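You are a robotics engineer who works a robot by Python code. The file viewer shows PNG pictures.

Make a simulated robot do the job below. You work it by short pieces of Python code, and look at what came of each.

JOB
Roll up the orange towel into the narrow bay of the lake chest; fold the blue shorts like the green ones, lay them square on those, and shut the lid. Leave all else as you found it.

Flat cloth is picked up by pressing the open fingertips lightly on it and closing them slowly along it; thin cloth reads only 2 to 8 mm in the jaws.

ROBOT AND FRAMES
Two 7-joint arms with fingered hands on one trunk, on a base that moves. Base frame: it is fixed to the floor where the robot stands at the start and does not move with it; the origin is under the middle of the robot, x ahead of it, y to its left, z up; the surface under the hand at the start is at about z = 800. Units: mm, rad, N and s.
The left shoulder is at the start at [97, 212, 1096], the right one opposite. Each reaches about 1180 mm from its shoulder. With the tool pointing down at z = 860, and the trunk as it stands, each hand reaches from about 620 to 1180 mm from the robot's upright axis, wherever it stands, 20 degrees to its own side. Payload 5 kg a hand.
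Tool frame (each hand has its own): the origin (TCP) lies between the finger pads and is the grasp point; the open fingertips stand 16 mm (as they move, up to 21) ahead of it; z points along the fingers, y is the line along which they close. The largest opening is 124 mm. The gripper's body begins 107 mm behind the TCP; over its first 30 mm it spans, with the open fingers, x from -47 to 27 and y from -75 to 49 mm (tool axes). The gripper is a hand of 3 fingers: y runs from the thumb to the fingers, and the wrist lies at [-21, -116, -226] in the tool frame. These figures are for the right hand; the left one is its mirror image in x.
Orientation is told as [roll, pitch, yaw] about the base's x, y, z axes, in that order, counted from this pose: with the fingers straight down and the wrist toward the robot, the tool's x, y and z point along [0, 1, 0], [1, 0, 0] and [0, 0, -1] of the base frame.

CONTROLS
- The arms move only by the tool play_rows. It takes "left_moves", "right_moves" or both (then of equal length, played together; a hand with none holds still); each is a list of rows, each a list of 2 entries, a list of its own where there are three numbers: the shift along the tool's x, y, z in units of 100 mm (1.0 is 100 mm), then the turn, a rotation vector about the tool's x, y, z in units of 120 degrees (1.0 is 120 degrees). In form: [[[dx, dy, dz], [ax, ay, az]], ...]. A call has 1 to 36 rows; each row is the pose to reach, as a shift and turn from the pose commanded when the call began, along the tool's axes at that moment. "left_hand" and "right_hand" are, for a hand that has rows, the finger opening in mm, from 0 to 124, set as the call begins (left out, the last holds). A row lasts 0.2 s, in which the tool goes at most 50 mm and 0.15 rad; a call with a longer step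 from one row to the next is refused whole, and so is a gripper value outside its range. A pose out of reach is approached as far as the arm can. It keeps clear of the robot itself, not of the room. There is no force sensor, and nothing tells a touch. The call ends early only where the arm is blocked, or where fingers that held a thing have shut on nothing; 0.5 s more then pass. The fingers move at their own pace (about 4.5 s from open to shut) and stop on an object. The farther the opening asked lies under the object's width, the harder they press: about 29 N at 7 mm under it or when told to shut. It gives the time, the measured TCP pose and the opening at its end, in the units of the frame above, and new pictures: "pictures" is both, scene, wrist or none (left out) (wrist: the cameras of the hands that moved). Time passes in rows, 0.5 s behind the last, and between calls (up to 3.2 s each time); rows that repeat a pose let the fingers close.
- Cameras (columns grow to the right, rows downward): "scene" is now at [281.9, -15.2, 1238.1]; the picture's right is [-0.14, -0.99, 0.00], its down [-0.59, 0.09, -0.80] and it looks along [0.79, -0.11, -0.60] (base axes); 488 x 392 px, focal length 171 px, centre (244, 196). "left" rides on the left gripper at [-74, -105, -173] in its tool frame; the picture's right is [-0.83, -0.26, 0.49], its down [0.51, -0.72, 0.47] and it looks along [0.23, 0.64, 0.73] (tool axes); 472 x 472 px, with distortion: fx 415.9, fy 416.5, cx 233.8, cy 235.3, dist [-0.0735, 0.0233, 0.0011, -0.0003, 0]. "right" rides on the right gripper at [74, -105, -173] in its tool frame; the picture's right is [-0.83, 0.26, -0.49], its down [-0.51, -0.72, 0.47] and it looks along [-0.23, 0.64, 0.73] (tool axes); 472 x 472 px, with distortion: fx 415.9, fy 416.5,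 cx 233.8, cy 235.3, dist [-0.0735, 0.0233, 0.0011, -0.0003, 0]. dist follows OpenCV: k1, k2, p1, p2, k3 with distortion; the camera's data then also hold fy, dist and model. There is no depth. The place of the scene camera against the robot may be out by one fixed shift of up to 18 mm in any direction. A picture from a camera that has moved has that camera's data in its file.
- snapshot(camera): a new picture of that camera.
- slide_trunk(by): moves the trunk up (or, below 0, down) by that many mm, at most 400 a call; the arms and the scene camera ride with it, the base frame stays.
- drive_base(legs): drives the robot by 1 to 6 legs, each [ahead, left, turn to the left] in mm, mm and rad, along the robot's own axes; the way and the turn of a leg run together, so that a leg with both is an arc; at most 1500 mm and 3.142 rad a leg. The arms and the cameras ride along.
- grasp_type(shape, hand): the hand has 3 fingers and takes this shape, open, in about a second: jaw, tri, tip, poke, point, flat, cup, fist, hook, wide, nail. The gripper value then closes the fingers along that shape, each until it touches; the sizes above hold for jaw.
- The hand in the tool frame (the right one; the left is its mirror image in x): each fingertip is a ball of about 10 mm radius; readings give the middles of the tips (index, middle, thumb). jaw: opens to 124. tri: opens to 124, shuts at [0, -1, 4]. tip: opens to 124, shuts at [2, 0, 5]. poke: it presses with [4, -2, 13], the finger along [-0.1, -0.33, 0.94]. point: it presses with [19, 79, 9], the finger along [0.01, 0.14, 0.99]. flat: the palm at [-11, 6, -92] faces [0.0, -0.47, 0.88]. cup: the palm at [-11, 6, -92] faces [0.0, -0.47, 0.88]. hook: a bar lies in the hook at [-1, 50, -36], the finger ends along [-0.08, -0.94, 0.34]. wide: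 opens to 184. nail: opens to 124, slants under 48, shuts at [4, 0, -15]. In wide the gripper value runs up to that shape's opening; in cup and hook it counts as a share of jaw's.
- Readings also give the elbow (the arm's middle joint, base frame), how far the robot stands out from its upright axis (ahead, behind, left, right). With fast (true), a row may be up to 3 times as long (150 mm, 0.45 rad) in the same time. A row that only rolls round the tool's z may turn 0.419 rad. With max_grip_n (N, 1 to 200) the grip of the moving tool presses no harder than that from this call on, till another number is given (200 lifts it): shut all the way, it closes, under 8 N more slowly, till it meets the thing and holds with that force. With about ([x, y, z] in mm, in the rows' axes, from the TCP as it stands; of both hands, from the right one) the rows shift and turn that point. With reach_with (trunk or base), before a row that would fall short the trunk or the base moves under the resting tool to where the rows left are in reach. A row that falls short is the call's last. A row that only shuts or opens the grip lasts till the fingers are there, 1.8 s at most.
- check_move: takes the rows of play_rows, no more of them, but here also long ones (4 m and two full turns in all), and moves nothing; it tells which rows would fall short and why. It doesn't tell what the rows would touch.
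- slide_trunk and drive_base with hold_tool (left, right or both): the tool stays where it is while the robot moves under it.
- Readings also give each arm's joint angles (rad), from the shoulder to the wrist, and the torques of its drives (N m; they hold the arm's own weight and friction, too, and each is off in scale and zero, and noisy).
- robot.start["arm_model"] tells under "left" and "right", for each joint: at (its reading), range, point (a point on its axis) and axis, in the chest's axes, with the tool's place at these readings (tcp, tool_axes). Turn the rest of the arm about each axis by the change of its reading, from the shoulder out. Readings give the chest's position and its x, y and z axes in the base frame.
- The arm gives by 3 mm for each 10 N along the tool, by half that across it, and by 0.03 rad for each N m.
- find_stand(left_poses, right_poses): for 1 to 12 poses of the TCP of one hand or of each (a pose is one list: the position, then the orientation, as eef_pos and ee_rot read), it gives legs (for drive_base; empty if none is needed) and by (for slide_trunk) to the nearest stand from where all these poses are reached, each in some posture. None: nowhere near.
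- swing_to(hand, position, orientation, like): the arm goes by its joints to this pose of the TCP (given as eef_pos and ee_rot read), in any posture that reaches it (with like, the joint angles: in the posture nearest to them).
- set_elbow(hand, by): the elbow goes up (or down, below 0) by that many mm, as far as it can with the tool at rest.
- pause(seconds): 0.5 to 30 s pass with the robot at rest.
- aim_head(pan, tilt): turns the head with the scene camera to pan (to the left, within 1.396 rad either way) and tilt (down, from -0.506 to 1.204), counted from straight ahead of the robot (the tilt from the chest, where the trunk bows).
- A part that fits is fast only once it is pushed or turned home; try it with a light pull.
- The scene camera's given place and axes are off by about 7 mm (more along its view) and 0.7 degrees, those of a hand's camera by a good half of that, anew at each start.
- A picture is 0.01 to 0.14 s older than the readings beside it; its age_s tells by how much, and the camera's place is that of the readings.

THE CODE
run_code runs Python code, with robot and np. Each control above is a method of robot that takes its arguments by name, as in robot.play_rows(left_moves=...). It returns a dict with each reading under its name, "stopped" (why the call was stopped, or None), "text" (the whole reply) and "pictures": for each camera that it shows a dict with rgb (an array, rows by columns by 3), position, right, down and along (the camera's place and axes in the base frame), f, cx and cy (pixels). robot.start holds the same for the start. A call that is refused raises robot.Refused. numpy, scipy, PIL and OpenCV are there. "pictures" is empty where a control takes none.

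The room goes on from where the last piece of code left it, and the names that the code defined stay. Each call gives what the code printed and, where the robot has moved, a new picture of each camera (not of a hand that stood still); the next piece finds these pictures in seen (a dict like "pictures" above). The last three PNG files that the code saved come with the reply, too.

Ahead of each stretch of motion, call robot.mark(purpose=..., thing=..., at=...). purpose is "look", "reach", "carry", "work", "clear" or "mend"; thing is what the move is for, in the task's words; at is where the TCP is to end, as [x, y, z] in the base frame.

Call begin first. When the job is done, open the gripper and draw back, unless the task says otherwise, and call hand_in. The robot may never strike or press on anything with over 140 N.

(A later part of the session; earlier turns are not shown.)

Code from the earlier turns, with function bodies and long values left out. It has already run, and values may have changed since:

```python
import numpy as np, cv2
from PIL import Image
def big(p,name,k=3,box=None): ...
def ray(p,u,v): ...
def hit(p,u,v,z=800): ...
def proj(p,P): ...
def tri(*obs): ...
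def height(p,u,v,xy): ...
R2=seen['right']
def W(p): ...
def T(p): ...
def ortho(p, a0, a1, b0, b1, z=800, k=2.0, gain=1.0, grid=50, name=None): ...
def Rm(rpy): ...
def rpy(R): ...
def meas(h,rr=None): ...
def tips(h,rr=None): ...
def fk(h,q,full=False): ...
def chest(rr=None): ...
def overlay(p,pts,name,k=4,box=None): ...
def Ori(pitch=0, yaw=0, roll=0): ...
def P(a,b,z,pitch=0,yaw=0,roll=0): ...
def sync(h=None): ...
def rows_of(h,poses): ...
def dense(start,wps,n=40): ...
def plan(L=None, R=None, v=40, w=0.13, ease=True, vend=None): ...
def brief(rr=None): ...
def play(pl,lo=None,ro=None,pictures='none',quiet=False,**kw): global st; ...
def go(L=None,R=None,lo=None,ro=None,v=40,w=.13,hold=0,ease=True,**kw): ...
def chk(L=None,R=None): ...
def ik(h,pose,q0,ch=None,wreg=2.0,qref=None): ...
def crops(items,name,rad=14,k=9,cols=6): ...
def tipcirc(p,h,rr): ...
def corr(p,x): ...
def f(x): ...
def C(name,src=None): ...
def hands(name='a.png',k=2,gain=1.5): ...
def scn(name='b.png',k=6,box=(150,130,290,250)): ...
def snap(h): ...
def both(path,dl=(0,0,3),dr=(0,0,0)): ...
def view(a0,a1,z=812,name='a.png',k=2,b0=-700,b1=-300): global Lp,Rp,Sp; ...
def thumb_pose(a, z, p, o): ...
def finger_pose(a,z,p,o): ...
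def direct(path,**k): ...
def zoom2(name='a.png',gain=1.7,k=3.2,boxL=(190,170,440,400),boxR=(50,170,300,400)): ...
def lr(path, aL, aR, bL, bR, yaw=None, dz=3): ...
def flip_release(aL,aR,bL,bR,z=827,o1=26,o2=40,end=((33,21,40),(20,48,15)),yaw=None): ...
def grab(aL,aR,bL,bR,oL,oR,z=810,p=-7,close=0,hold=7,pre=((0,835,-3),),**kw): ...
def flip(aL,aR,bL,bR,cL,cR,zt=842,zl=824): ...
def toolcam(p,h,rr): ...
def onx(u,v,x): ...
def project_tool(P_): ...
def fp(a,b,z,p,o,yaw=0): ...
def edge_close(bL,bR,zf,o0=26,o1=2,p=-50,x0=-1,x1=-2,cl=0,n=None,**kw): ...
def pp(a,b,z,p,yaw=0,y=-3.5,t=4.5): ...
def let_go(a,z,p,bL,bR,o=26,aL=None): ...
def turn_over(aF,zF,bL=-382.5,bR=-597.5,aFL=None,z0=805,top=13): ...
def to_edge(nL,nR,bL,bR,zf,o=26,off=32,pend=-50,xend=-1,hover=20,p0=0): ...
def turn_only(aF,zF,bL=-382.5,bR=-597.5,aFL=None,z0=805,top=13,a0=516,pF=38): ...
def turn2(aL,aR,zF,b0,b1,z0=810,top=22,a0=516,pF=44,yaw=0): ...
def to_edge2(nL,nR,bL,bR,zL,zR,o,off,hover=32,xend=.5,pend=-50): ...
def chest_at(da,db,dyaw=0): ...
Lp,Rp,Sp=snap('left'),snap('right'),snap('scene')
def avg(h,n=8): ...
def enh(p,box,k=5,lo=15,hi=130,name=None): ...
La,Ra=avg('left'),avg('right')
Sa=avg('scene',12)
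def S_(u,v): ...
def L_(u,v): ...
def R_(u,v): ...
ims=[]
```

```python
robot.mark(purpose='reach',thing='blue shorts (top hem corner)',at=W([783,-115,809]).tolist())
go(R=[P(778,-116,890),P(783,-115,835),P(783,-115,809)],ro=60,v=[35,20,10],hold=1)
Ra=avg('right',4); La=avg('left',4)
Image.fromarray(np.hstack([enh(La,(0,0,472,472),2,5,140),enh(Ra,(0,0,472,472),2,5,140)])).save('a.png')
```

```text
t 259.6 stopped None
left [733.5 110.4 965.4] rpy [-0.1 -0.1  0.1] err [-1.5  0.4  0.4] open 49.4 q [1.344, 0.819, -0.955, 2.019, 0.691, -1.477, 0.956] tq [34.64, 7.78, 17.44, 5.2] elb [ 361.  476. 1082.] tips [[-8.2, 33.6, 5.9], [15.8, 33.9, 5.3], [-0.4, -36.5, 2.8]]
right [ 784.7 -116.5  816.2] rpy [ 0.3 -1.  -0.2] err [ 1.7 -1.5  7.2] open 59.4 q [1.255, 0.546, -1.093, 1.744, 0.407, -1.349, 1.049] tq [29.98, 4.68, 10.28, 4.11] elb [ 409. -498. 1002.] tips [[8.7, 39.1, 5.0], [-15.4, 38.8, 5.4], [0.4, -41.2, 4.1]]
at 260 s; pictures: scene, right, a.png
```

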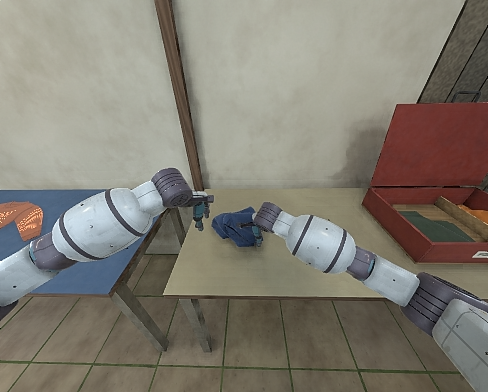

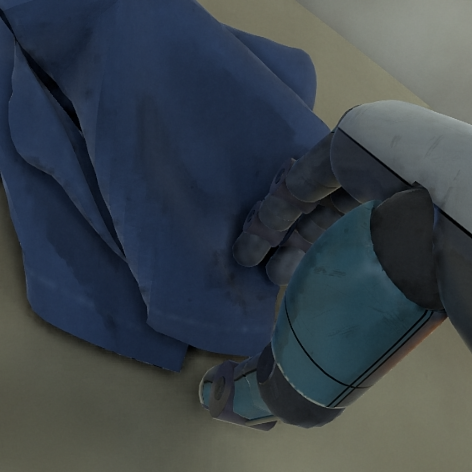

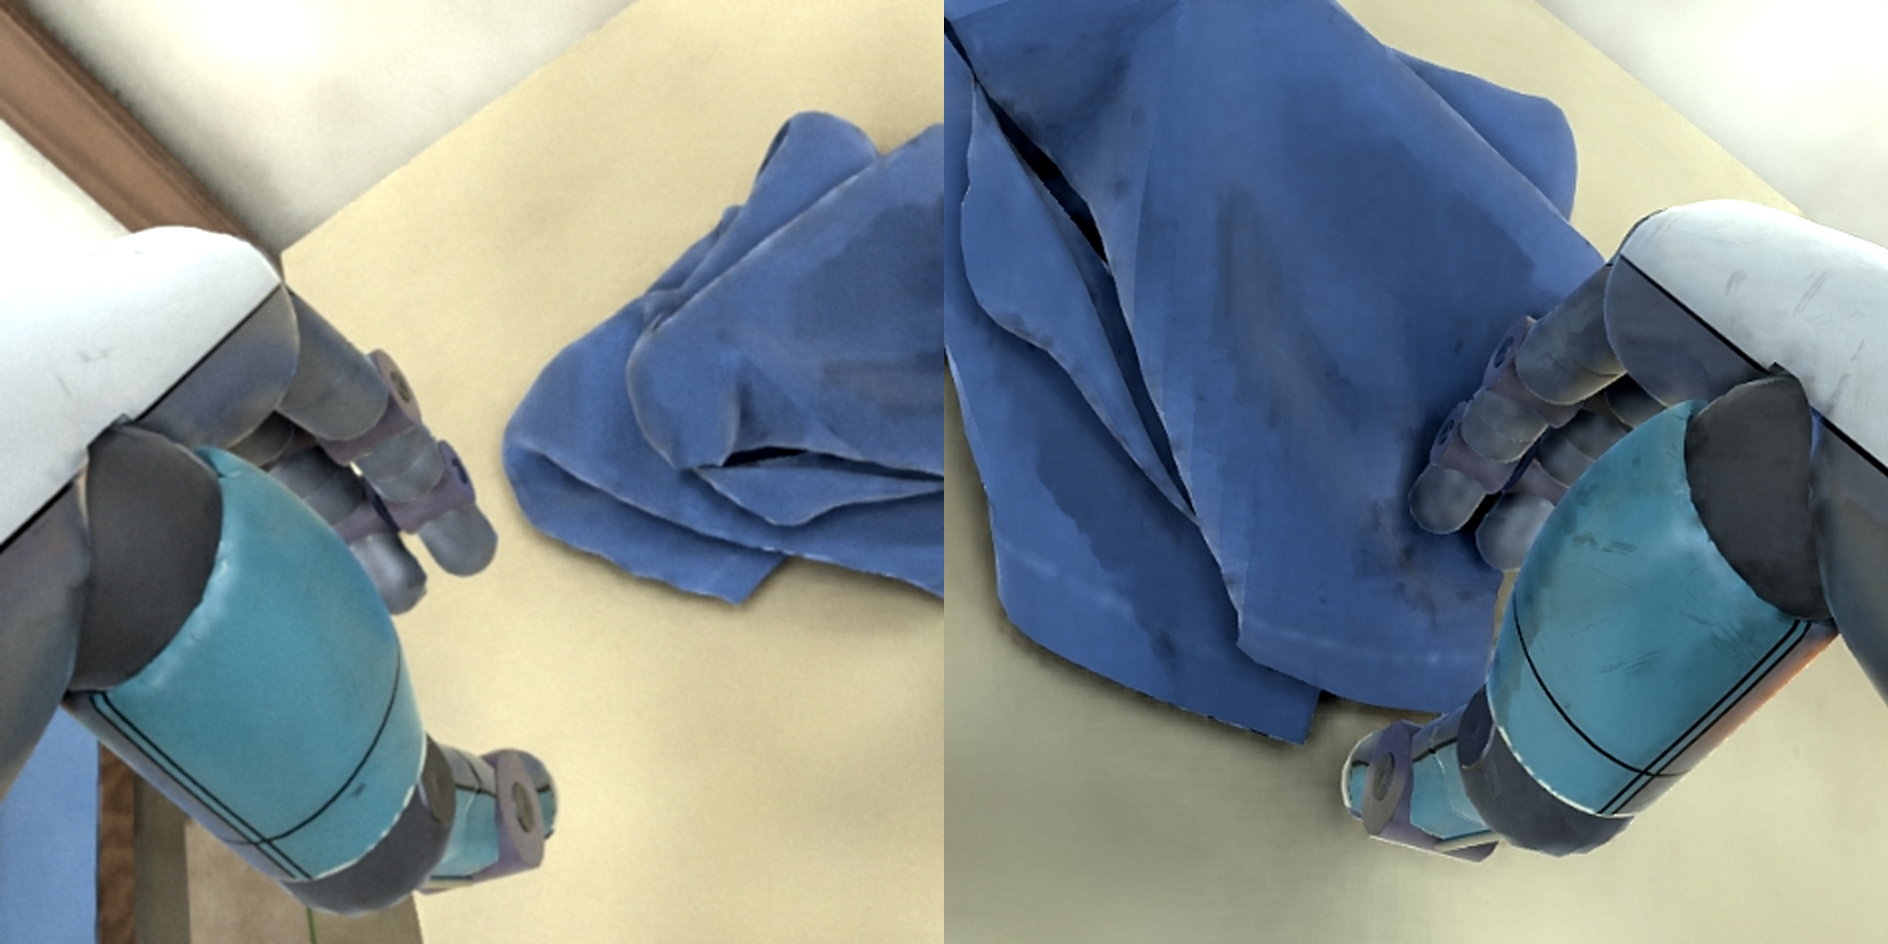

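```python
go(R=[P(783,-115,811)],ro=0,hold=12)
robot.mark(purpose='work',thing='blue shorts (lift the heap open)',at=W([780,-150,900]).tolist())
go(R=[P(780,-135,890)],v=25)
Ra=avg('right',4); La=avg('left',4)
Image.fromarray(np.hstack([enh(La,(0,0,472,472),2,5,140),enh(Ra,(0,0,472,472),2,5,140)])).save('a.png')
```

```text
t 262.7 stopped None
left [734.7 110.3 965.3] rpy [-0.1 -0.1  0.1] err [-0.3  0.3  0.3] open 49.4 q [1.346, 0.819, -0.955, 2.021, 0.691, -1.478, 0.956] tq [35.36, 8.07, 17.38, 5.33] elb [ 361.  476. 1082.] tips [[-8.2, 33.6, 5.9], [15.8, 33.9, 5.3], [-0.4, -36.5, 2.8]]
right [ 784.5 -116.4  813.1] rpy [ 0.  -0.1 -0.1] err [ 1.5 -1.4  2.1] open 0.0 q [1.257, 0.543, -1.094, 1.738, 0.419, -1.356, 1.042] tq [37.13, 3.56, 14.41, 6.88] elb [ 411. -496. 1002.] tips [[10.1, 6.4, 5.9], [-14.5, 1.8, 4.0], [0.7, -12.3, 3.8]]
t 264.2 stopped None
left [735.  110.4 964.9] rpy [-0.1  0.   0.1] err [ 0.   0.4 -0.1] open 49.4 q [1.347, 0.819, -0.955, 2.021, 0.691, -1.478, 0.956] tq [35.59, 7.66, 17.16, 5.55] elb [ 361.  476. 1081.] tips [[-8.2, 33.6, 5.9], [15.8, 33.9, 5.3], [-0.4, -36.5, 2.8]]
right [ 780.8 -136.   890. ] rpy [ 0.   0.  -0.2] err [ 0.8 -1.   0. ] open 0.0 q [1.325, 0.592, -1.044, 1.831, 0.515, -1.461, 1.016] tq [41.56, 4.84, 16.91, 6.73] elb [ 421. -517. 1032.] tips [[8.9, 5.2, 6.1], [-14.1, 2.0, 4.1], [0.7, -12.3, 3.8]]
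at 264 s; pictures: scene, right, a.png
```

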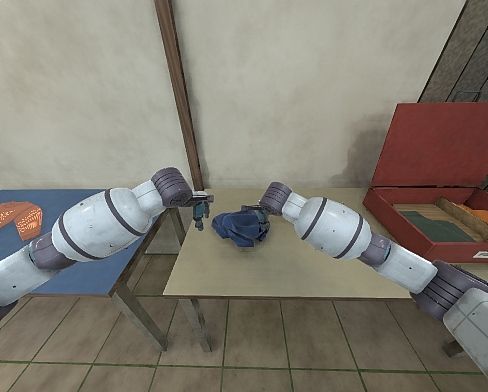

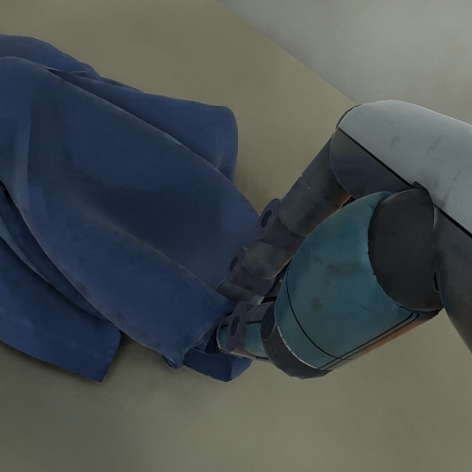

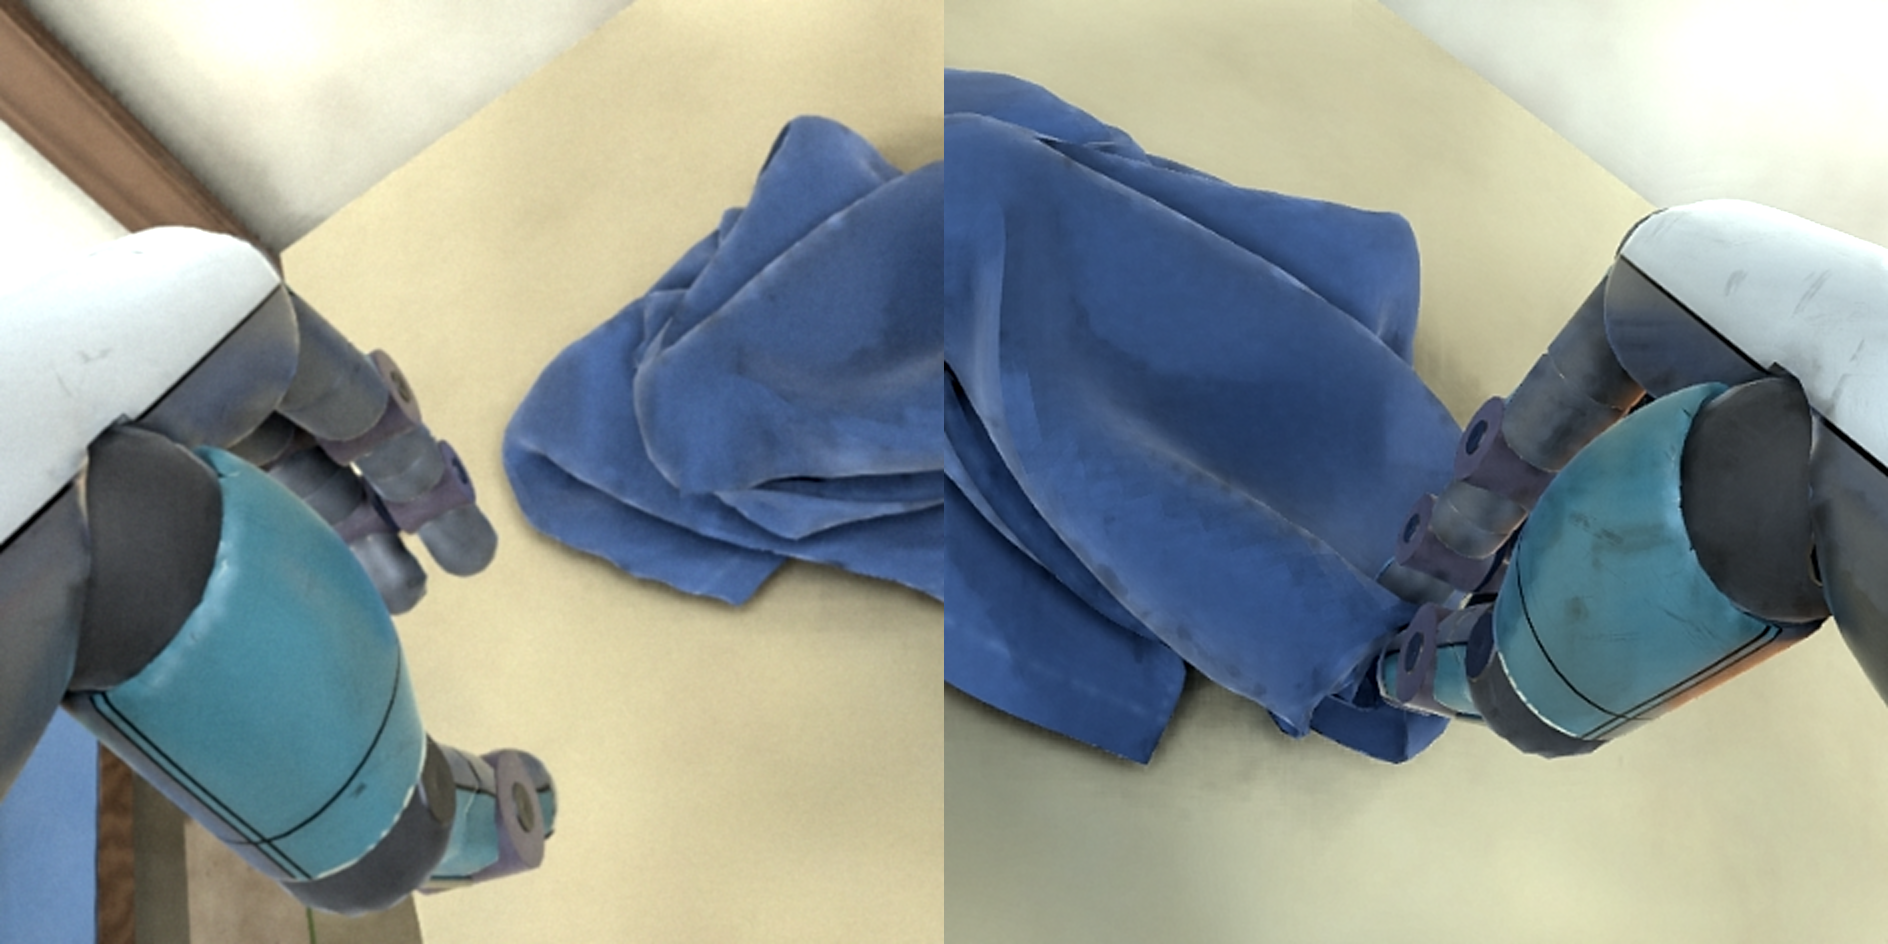

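```python
robot.mark(purpose='work',thing='blue shorts (lift the heap open)',at=W([860,-260,1160]).tolist())
go(R=[P(820,-190,1020,-15),P(860,-260,1160,-35)],v=35)
Ra=avg('right',4); La=avg('left',4); Sa=avg('scene',8)
Image.fromarray(np.hstack([enh(La,(0,0,472,472),2,5,140),enh(Ra,(0,0,472,472),2,5,140)])).save('a.png')
enh(Sa,(180,120,340,280),7,10,190,'b.png');
```

```text
t 266.8 stopped None
left [735.1 110.4 964.8] rpy [-0.1  0.   0.1] err [ 0.1  0.4 -0.2] open 49.4 q [1.349, 0.819, -0.953, 2.023, 0.693, -1.48, 0.956] tq [36.04, 7.19, 17.39, 5.39] elb [ 363.  476. 1081.] tips [[-8.2, 33.6, 5.9], [15.8, 33.9, 5.3], [-0.4, -36.5, 2.8]]
right [ 860.8 -261.  1160.2] rpy [ -0.1 -34.7   0.1] err [ 0.8 -1.   0.2] open 0.0 q [1.456, 0.836, -0.873, 2.005, 0.319, -1.22, 0.988] tq [39.77, 8.25, 18.96, 3.03] elb [ 390. -613. 1119.] tips [[8.9, 5.2, 6.1], [-14.1, 2.0, 4.1], [0.7, -12.3, 3.8]]
at 268 s; pictures: scene, right, a.png, b.png
```

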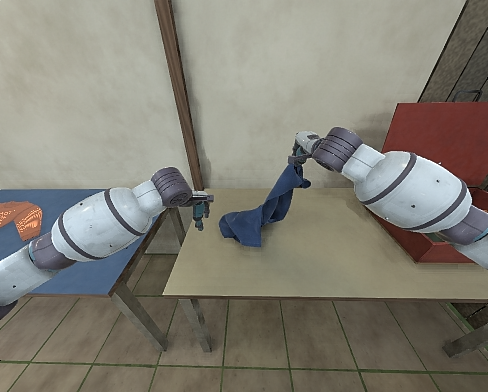

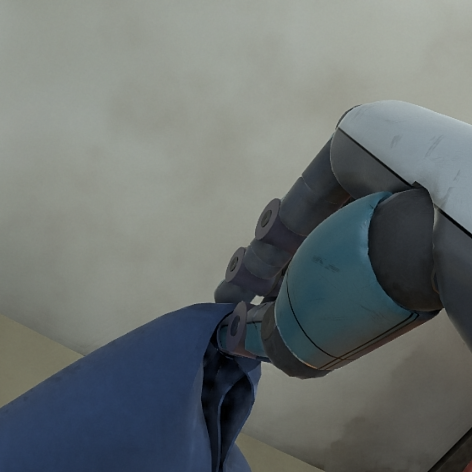

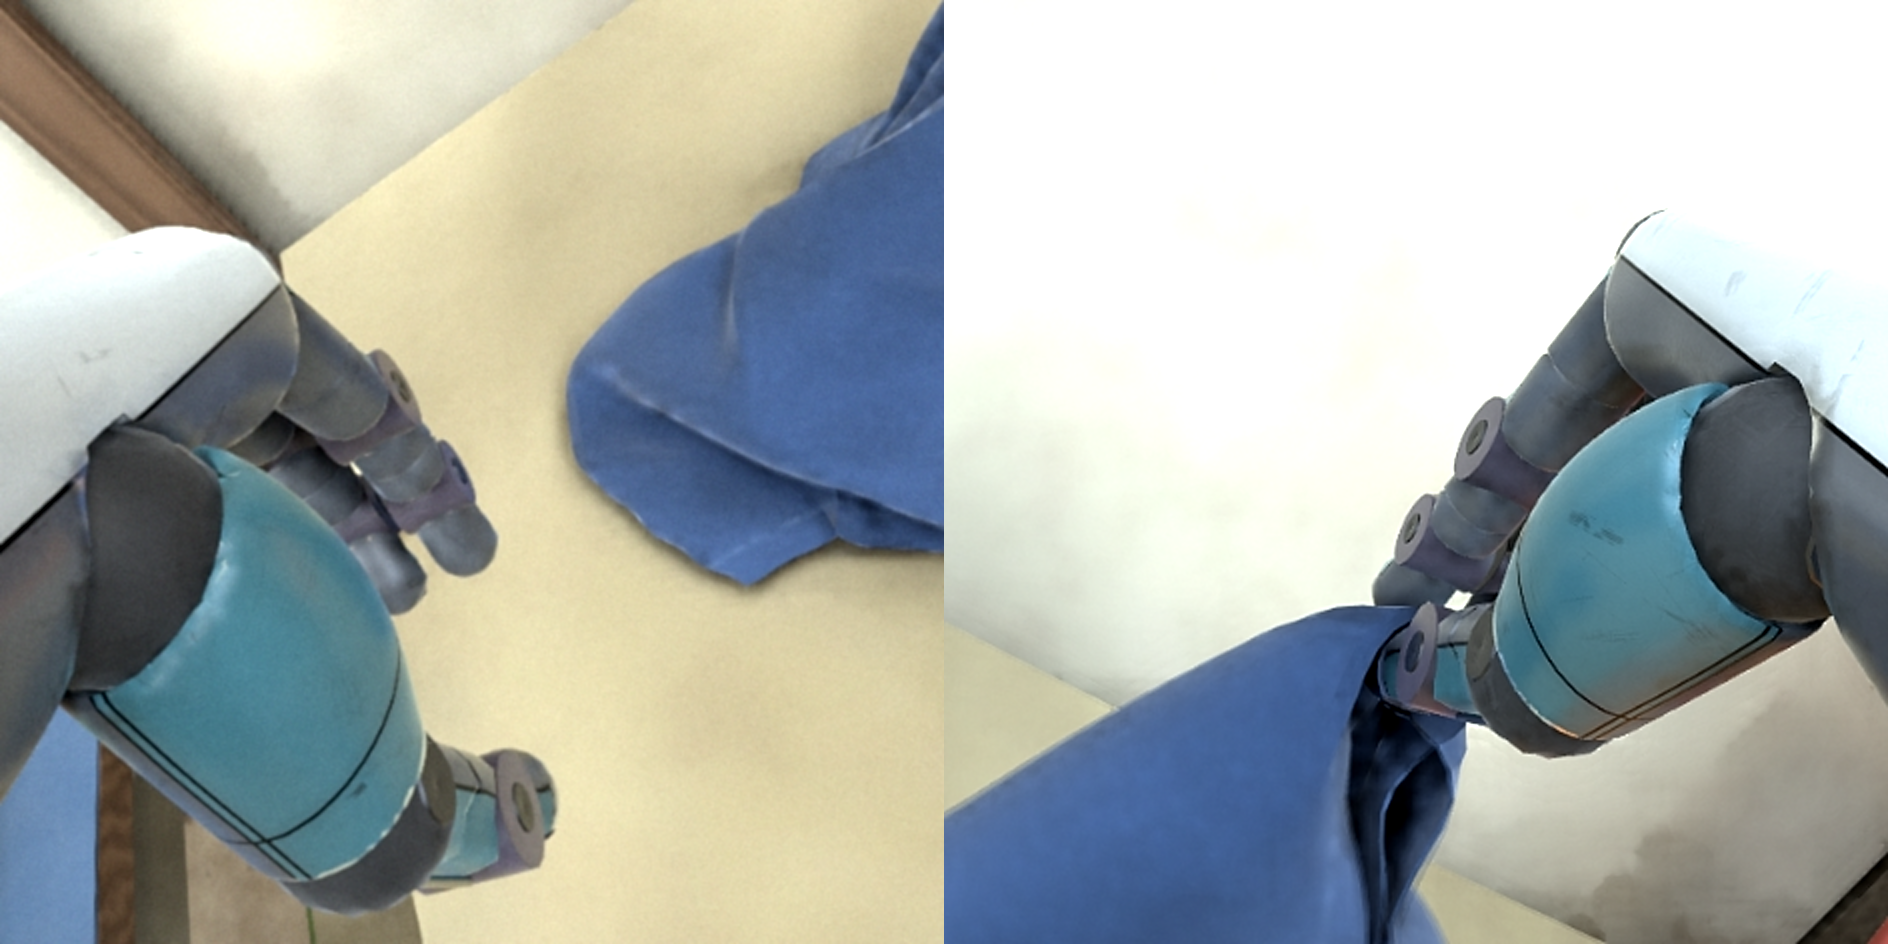

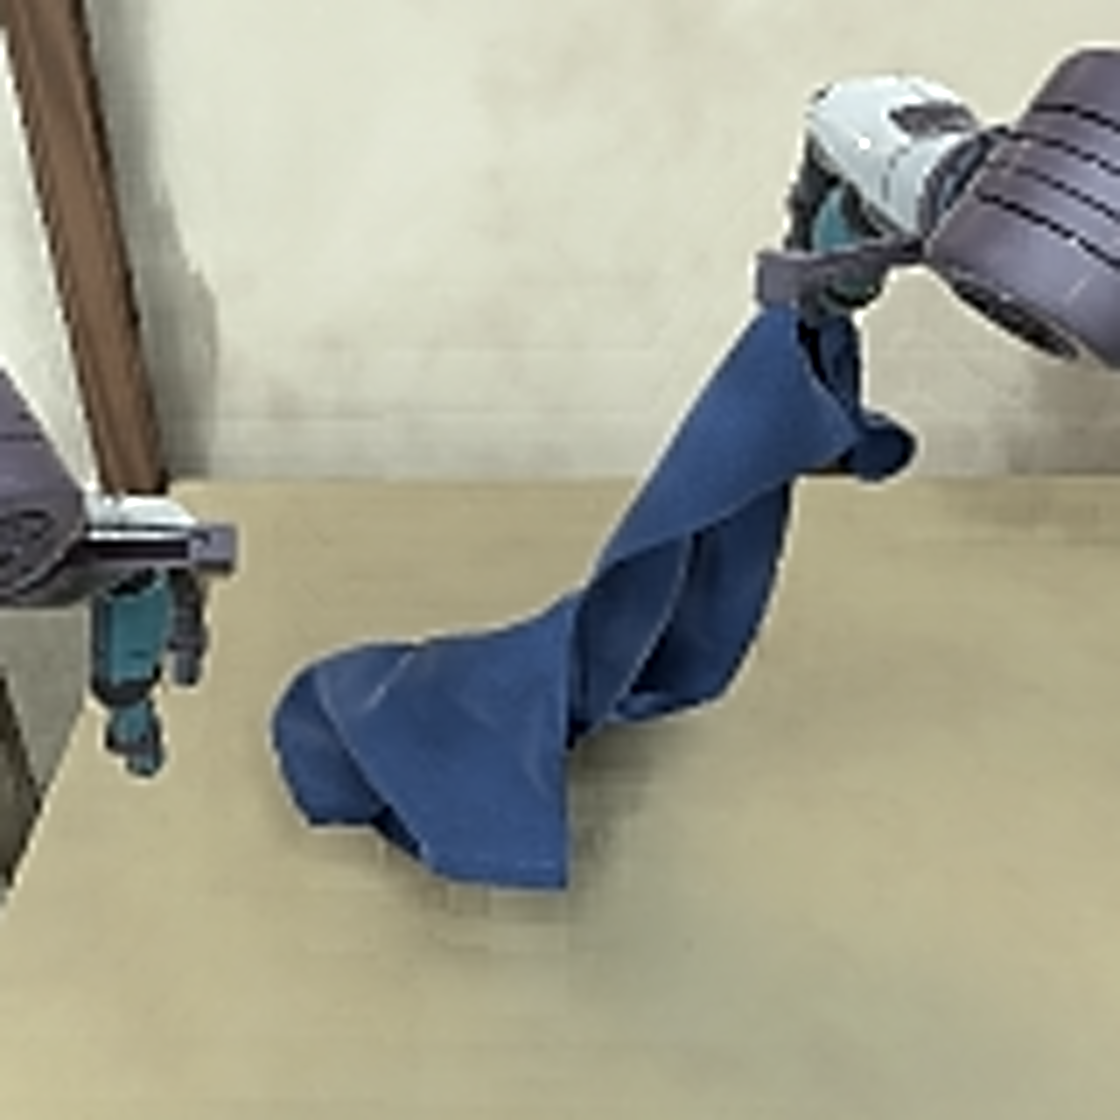

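```python
ortho(La,700,980,-110,170,z=806,k=3.5,gain=2,name='a.png')
def S2(u,v): return (Sa,180+(u+.5)/7-.5,120+(v+.5)/7-.5)
print(T(tri(S2(310,823),(La,376,292))[0]),T(hit(La,376,292,805)))
print(T(tri(S2(375,822),(La,419,270))[0]))
print('C2',T(hit(*S2(566,887),808)))
```

```text
[782.82  41.56 820.9 ] [790.15  41.95 805.  ]
[785.38   1.27 816.6 ]
C2 [ 740.38 -126.13  808.  ]
at 268 s; pictures: a.png
```

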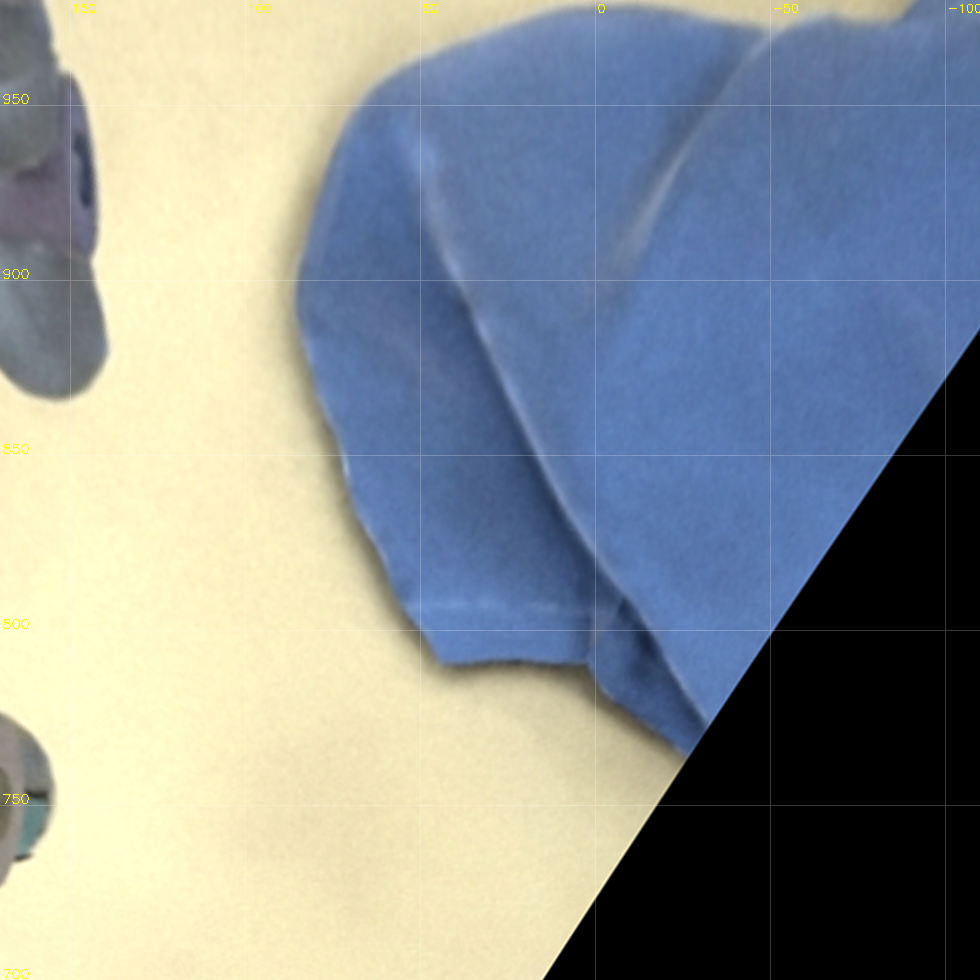

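```python
robot.mark(purpose='reach',thing='blue shorts (other outer hem corner)',at=W([803,44,811]).tolist())
go(L=[P(790,56,890,0,10),P(803,46,835,0,12),P(803,44,811,0,12)],lo=48,v=[35,20,10],hold=1)
La=avg('left',4); enh(La,(0,0,472,472),2,5,140,'a.png');
```

```text
t 270.5 stopped None
left [803.2  44.7 813.1] rpy [-0.1 -0.3 12. ] err [0.2 0.7 2.1] open 48.6 q [1.265, 0.567, -1.077, 1.7, 0.394, -1.408, 1.159] tq [35.56, 3.61, 14.38, 7.67] elb [ 398.  377. 1008.] tips [[-7.8, 33.3, 4.4], [15.5, 32.7, 4.8], [0.1, -35.4, 3.4]]
right [ 860.2 -260.9 1160.4] rpy [ -0.1 -35.2   0.1] err [ 0.2 -0.9  0.4] open 0.0 q [1.449, 0.836, -0.874, 2.007, 0.307, -1.215, 0.993] tq [39.26, 8.57, 18.38, 3.15] elb [ 389. -613. 1118.] tips [[8.9, 5.2, 6.1], [-14.1, 2.0, 4.1], [0.7, -12.3, 3.8]]
at 271 s; pictures: scene, left, a.png
```

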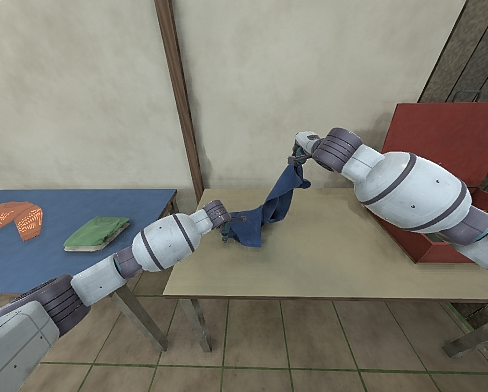

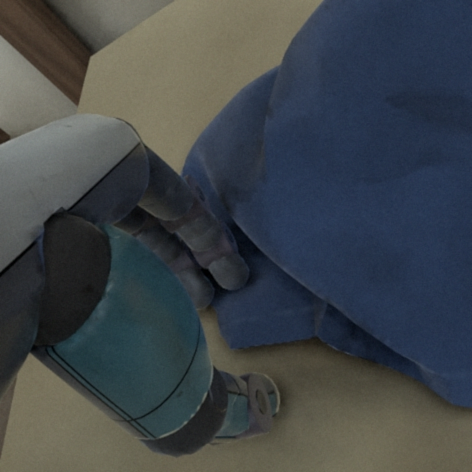

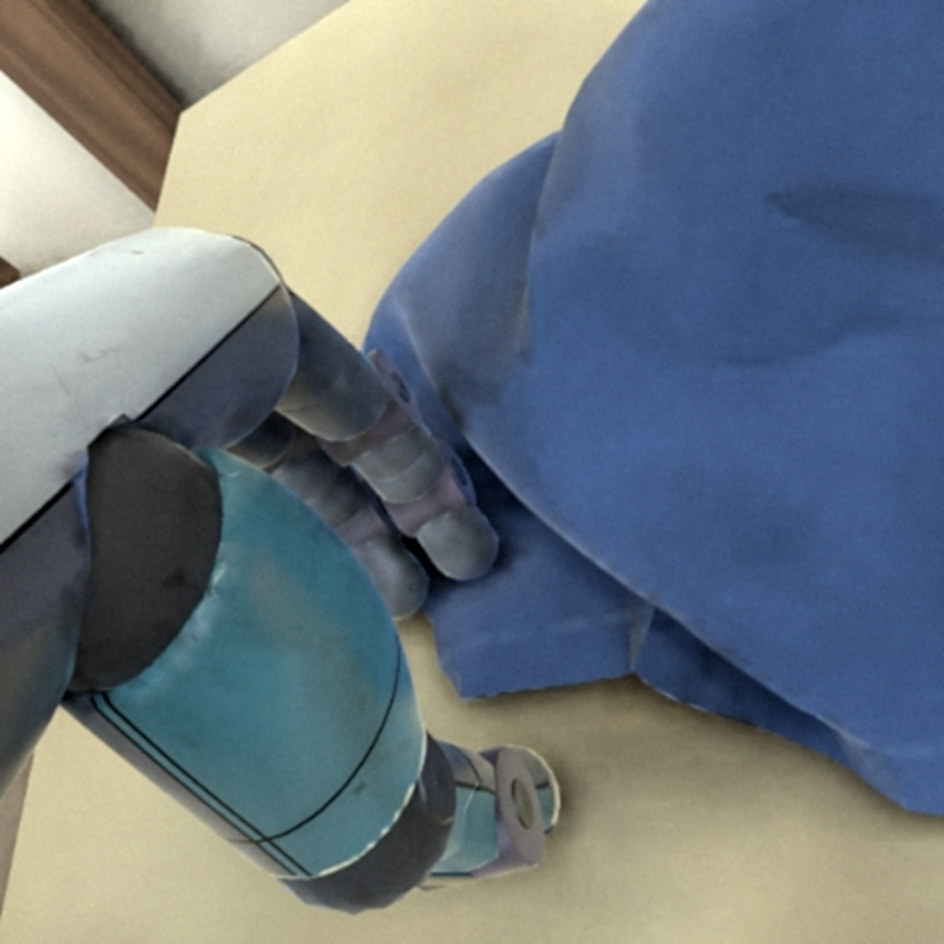

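```python
go(L=[P(803,44,811,0,12)],lo=0,hold=10,quiet=True)
robot.mark(purpose='work',thing='blue shorts (lift by both hem corners)',at=W([803,55,880]).tolist())
go(L=[P(803,55,880,-3,8)],v=25)
La=avg('left',4); enh(La,(0,0,472,472),2,5,140,'a.png');
```

```text
t 277.1 stopped None
left [802.8  54.9 880. ] rpy [ 0.  -2.8  8.1] err [-0.2 -0.1  0. ] open 0.0 q [1.318, 0.621, -1.049, 1.796, 0.447, -1.435, 1.094] tq [38.82, 5.08, 17.09, 7.99] elb [ 401.  400. 1035.] tips [[-9.1, 5.6, 5.5], [15.3, 3.0, 2.8], [2.0, -5.7, 1.4]]
right [ 860.6 -261.1 1160. ] rpy [ -0.1 -35.1   0.1] err [ 0.6 -1.1  0. ] open 0.0 q [1.449, 0.838, -0.874, 2.007, 0.307, -1.215, 0.993] tq [40.28, 8.72, 18.75, 3.12] elb [ 389. -613. 1118.] tips [[8.9, 5.2, 6.1], [-14.1, 2.0, 4.1], [0.7, -12.3, 3.8]]
at 278 s; pictures: scene, left, a.png
```

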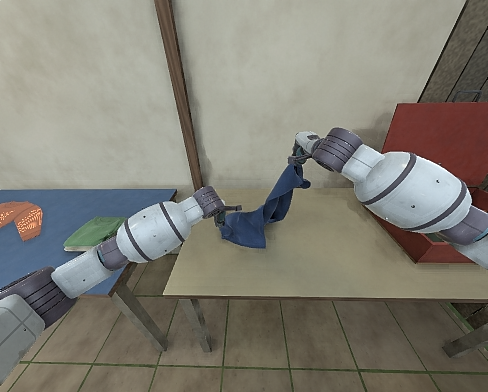

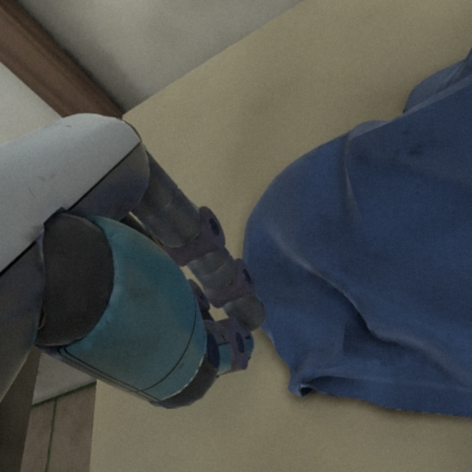

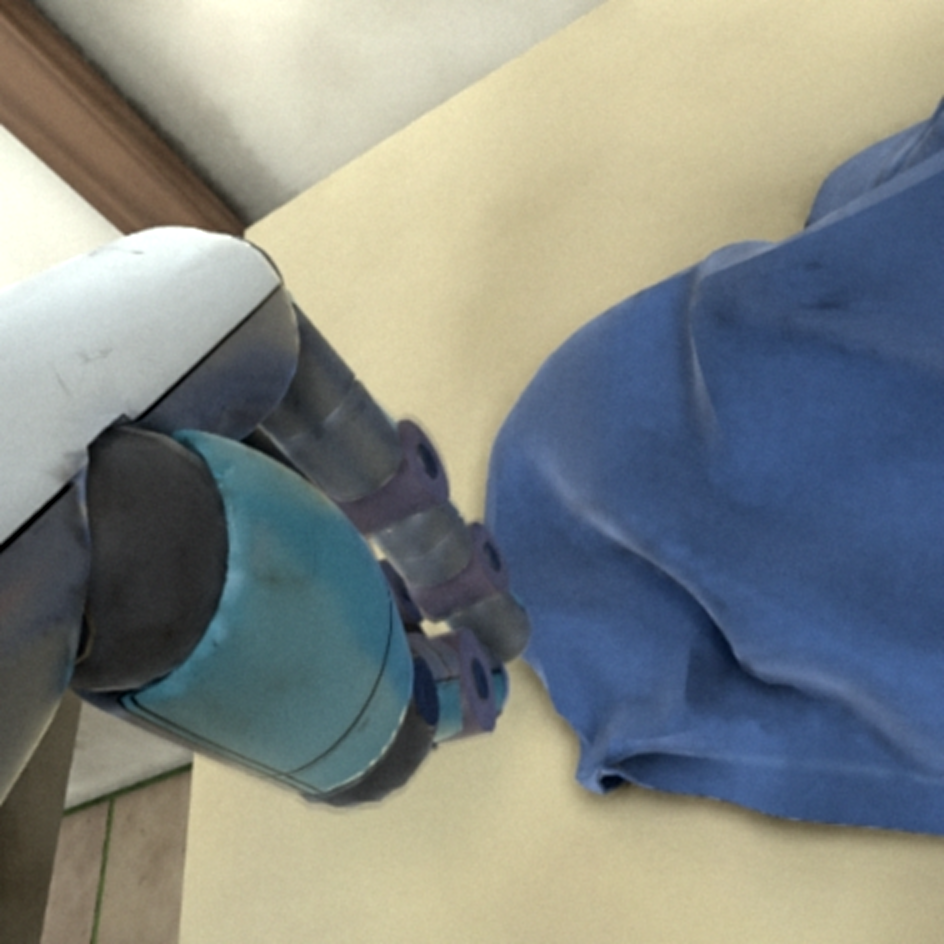

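```python
ortho(La,700,950,-130,120,z=806,k=4,gain=2,name='a.png')
Sa=avg('scene',8); enh(Sa,(180,120,340,280),7,10,190,'b.png');
```

```text
at 278 s; pictures: a.png, b.png
```

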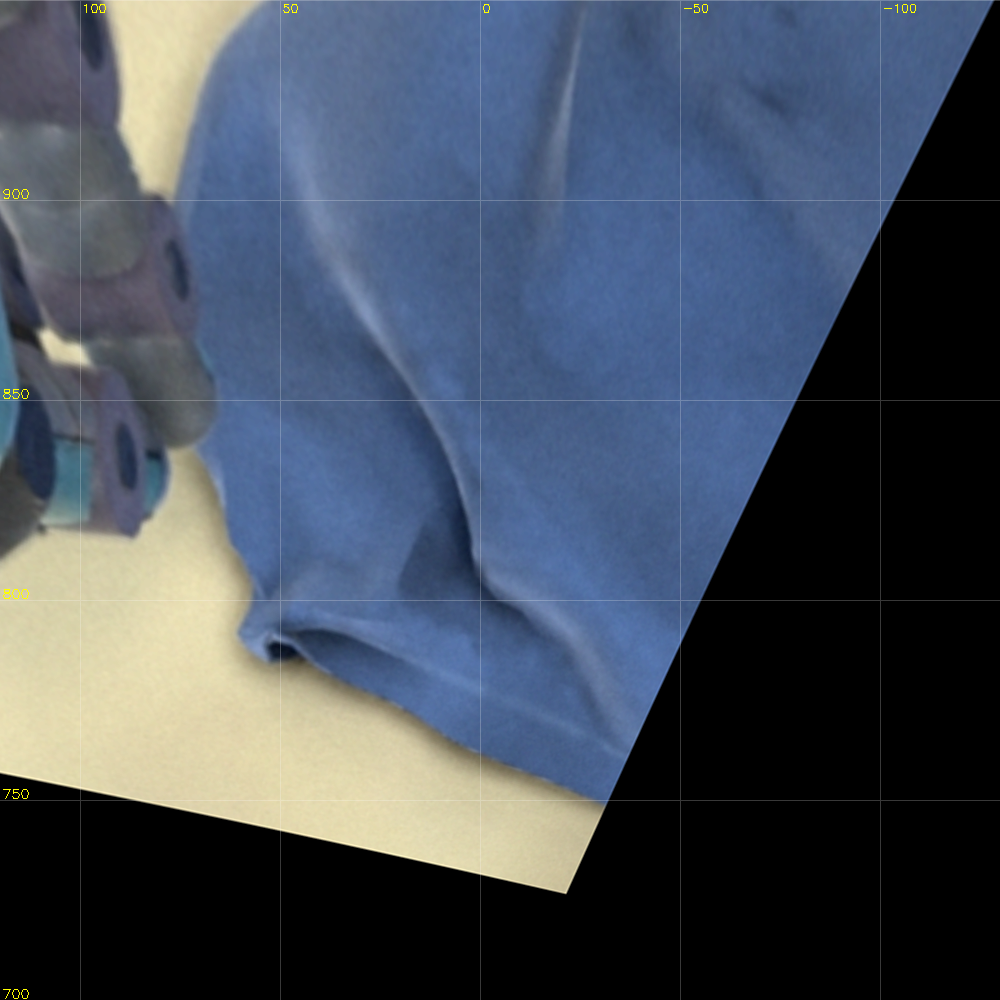

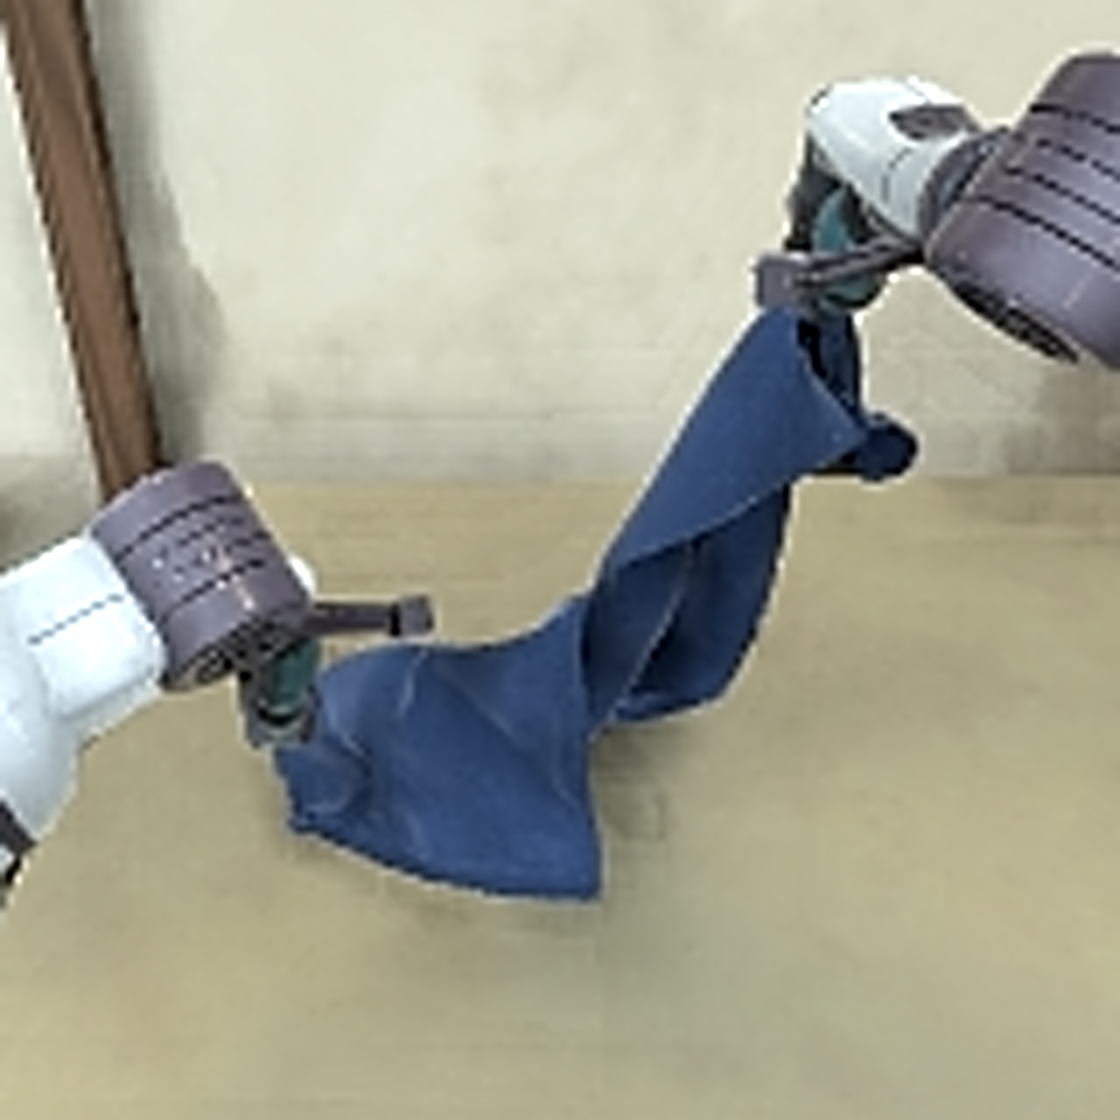

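```python
robot.mark(purpose='mend',thing='blue shorts (regrip the hem corner)',at=W([801,33,811]).tolist())
go(L=[P(801,36,850,0,0)],lo=62,v=8,hold=5,quiet=True)
go(L=[P(801,33,811,0,0)],v=12,hold=1)
La0=snap('left')
go(L=[P(801,33,811,0,0)],lo=0,hold=12,quiet=True)
La1=snap('left')
robot.mark(purpose='work',thing='blue shorts (lift by both hem corners)',at=W([803,40,880]).tolist())
go(L=[P(803,40,880,-3,0)],v=25)
La=avg('left',4); Image.fromarray(np.hstack([enh(p,(150,150,472,472),2,5,140) for p in (La0,La1,La)])).save('a.png')
```

```text
t 282.4 stopped None
left [802.1  33.5 813.3] rpy [ 0.  -0.5  0.2] err [1.1 0.5 2.3] open 62.4 q [1.278, 0.597, -1.094, 1.707, 0.469, -1.279, 0.986] tq [34.12, 4.84, 13.56, 7.15] elb [ 395.  389. 1015.] tips [[-8.3, 41.2, 4.3], [16.2, 39.4, 4.7], [0.3, -41.8, 3.7]]
right [ 860.1 -261.  1160.2] rpy [ -0.1 -35.2   0.1] err [ 0.1 -1.   0.2] open 0.0 q [1.449, 0.836, -0.874, 2.007, 0.307, -1.215, 0.993] tq [39.12, 8.83, 19.45, 2.61] elb [ 389. -613. 1118.] tips [[8.9, 5.2, 6.1], [-14.1, 2.0, 4.1], [0.7, -12.3, 3.8]]
t 289.2 stopped None
left [803.3  40.2 879.8] rpy [-0.2 -2.7  0.3] err [ 0.3  0.2 -0.2] open 0.0 q [1.328, 0.63, -1.061, 1.792, 0.504, -1.346, 0.986] tq [39.45, 3.74, 17.12, 7.27] elb [ 401.  404. 1039.] tips [[-7.8, 6.3, 6.3], [15.3, 4.6, 3.0], [1.3, -12.0, 3.4]]
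right [ 860.9 -261.6 1159.9] rpy [ -0.1 -35.2   0.1] err [ 0.9 -1.6 -0.1] open 0.0 q [1.449, 0.838, -0.874, 2.007, 0.307, -1.215, 0.993] tq [40.12, 8.35, 18.92, 3.32] elb [ 389. -613. 1118.] tips [[8.9, 5.2, 6.1], [-14.1, 2.0, 4.1], [0.7, -12.3, 3.8]]
at 290 s; pictures: scene, left, a.png
```

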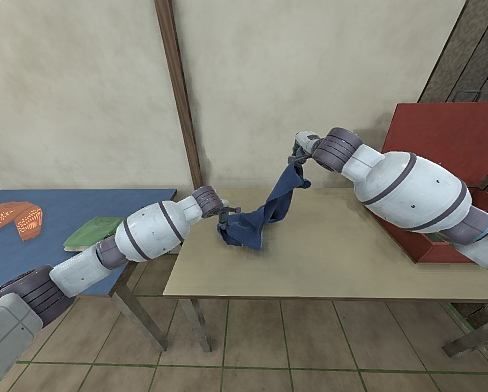

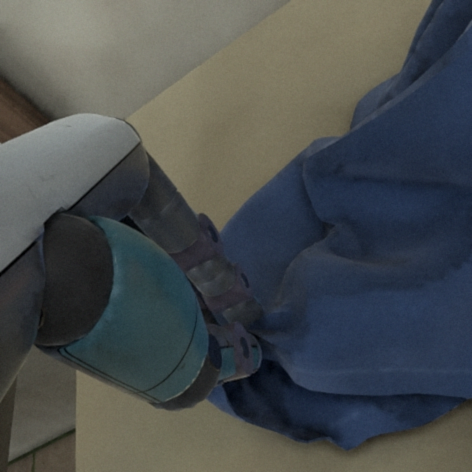

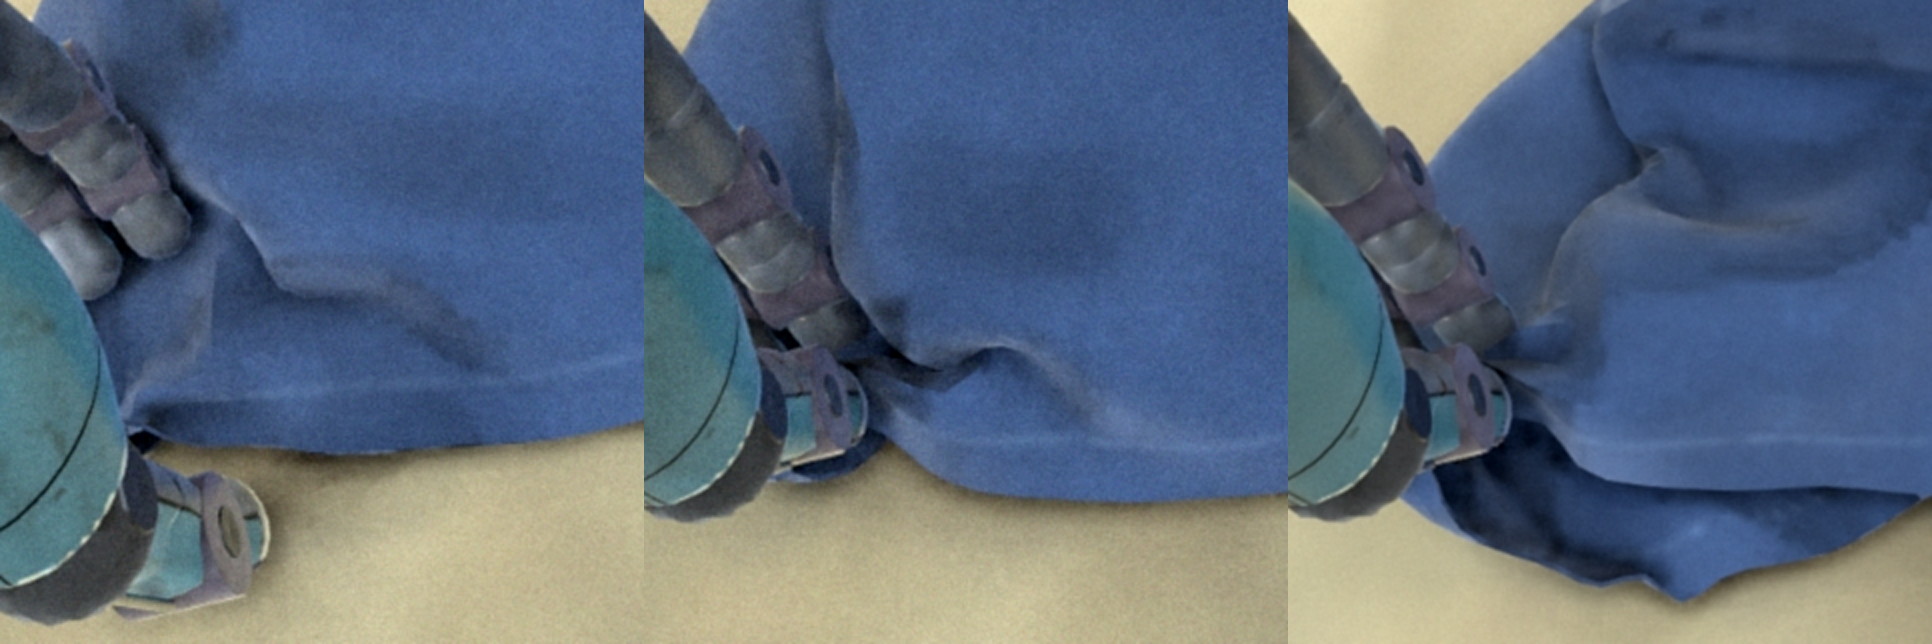

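```python
robot.mark(purpose='work',thing='blue shorts (lift by both hems)',at=W([850,120,1330]).tolist())
go(L=[P(830,70,1100,-28),P(850,120,1330,-55)],R=[P(855,-285,1230,-43),P(850,-330,1330,-55)],v=35,hold=3)
Ra=avg('right',4); La=avg('left',4); Sa=avg('scene',10)
Image.fromarray(np.hstack([enh(La,(0,0,472,472),2,5,160),enh(Ra,(0,0,472,472),2,5,160)])).save('a.png')
enh(Sa,(160,70,350,260),7,10,190,'b.png');
```

```text
t 293.2 stopped None
left [ 850.6  120.9 1330. ] rpy [ -0.3 -55.    0.5] err [0.6 0.9 0. ] open 0.0 q [1.564, 0.808, -0.826, 2.072, 0.127, -1.166, 1.035] tq [37.29, 5.17, 17.94, 1.65] elb [ 399.  475. 1152.] tips [[-7.8, 6.3, 6.3], [15.3, 4.6, 3.0], [1.1, -10.3, 2.7]]
right [ 851.4 -330.5 1330.6] rpy [ -0.1 -55.2   0.2] err [ 1.4 -0.5  0.6] open 0.0 q [1.494, 0.969, -0.735, 2.072, 0.208, -1.04, 1.019] tq [35.68, 10.08, 18.79, 0.68] elb [ 353. -657. 1159.] tips [[8.9, 5.2, 6.1], [-14.1, 2.0, 4.1], [0.7, -12.3, 3.8]]
at 294 s; pictures: scene, right, left, a.png, b.png
```

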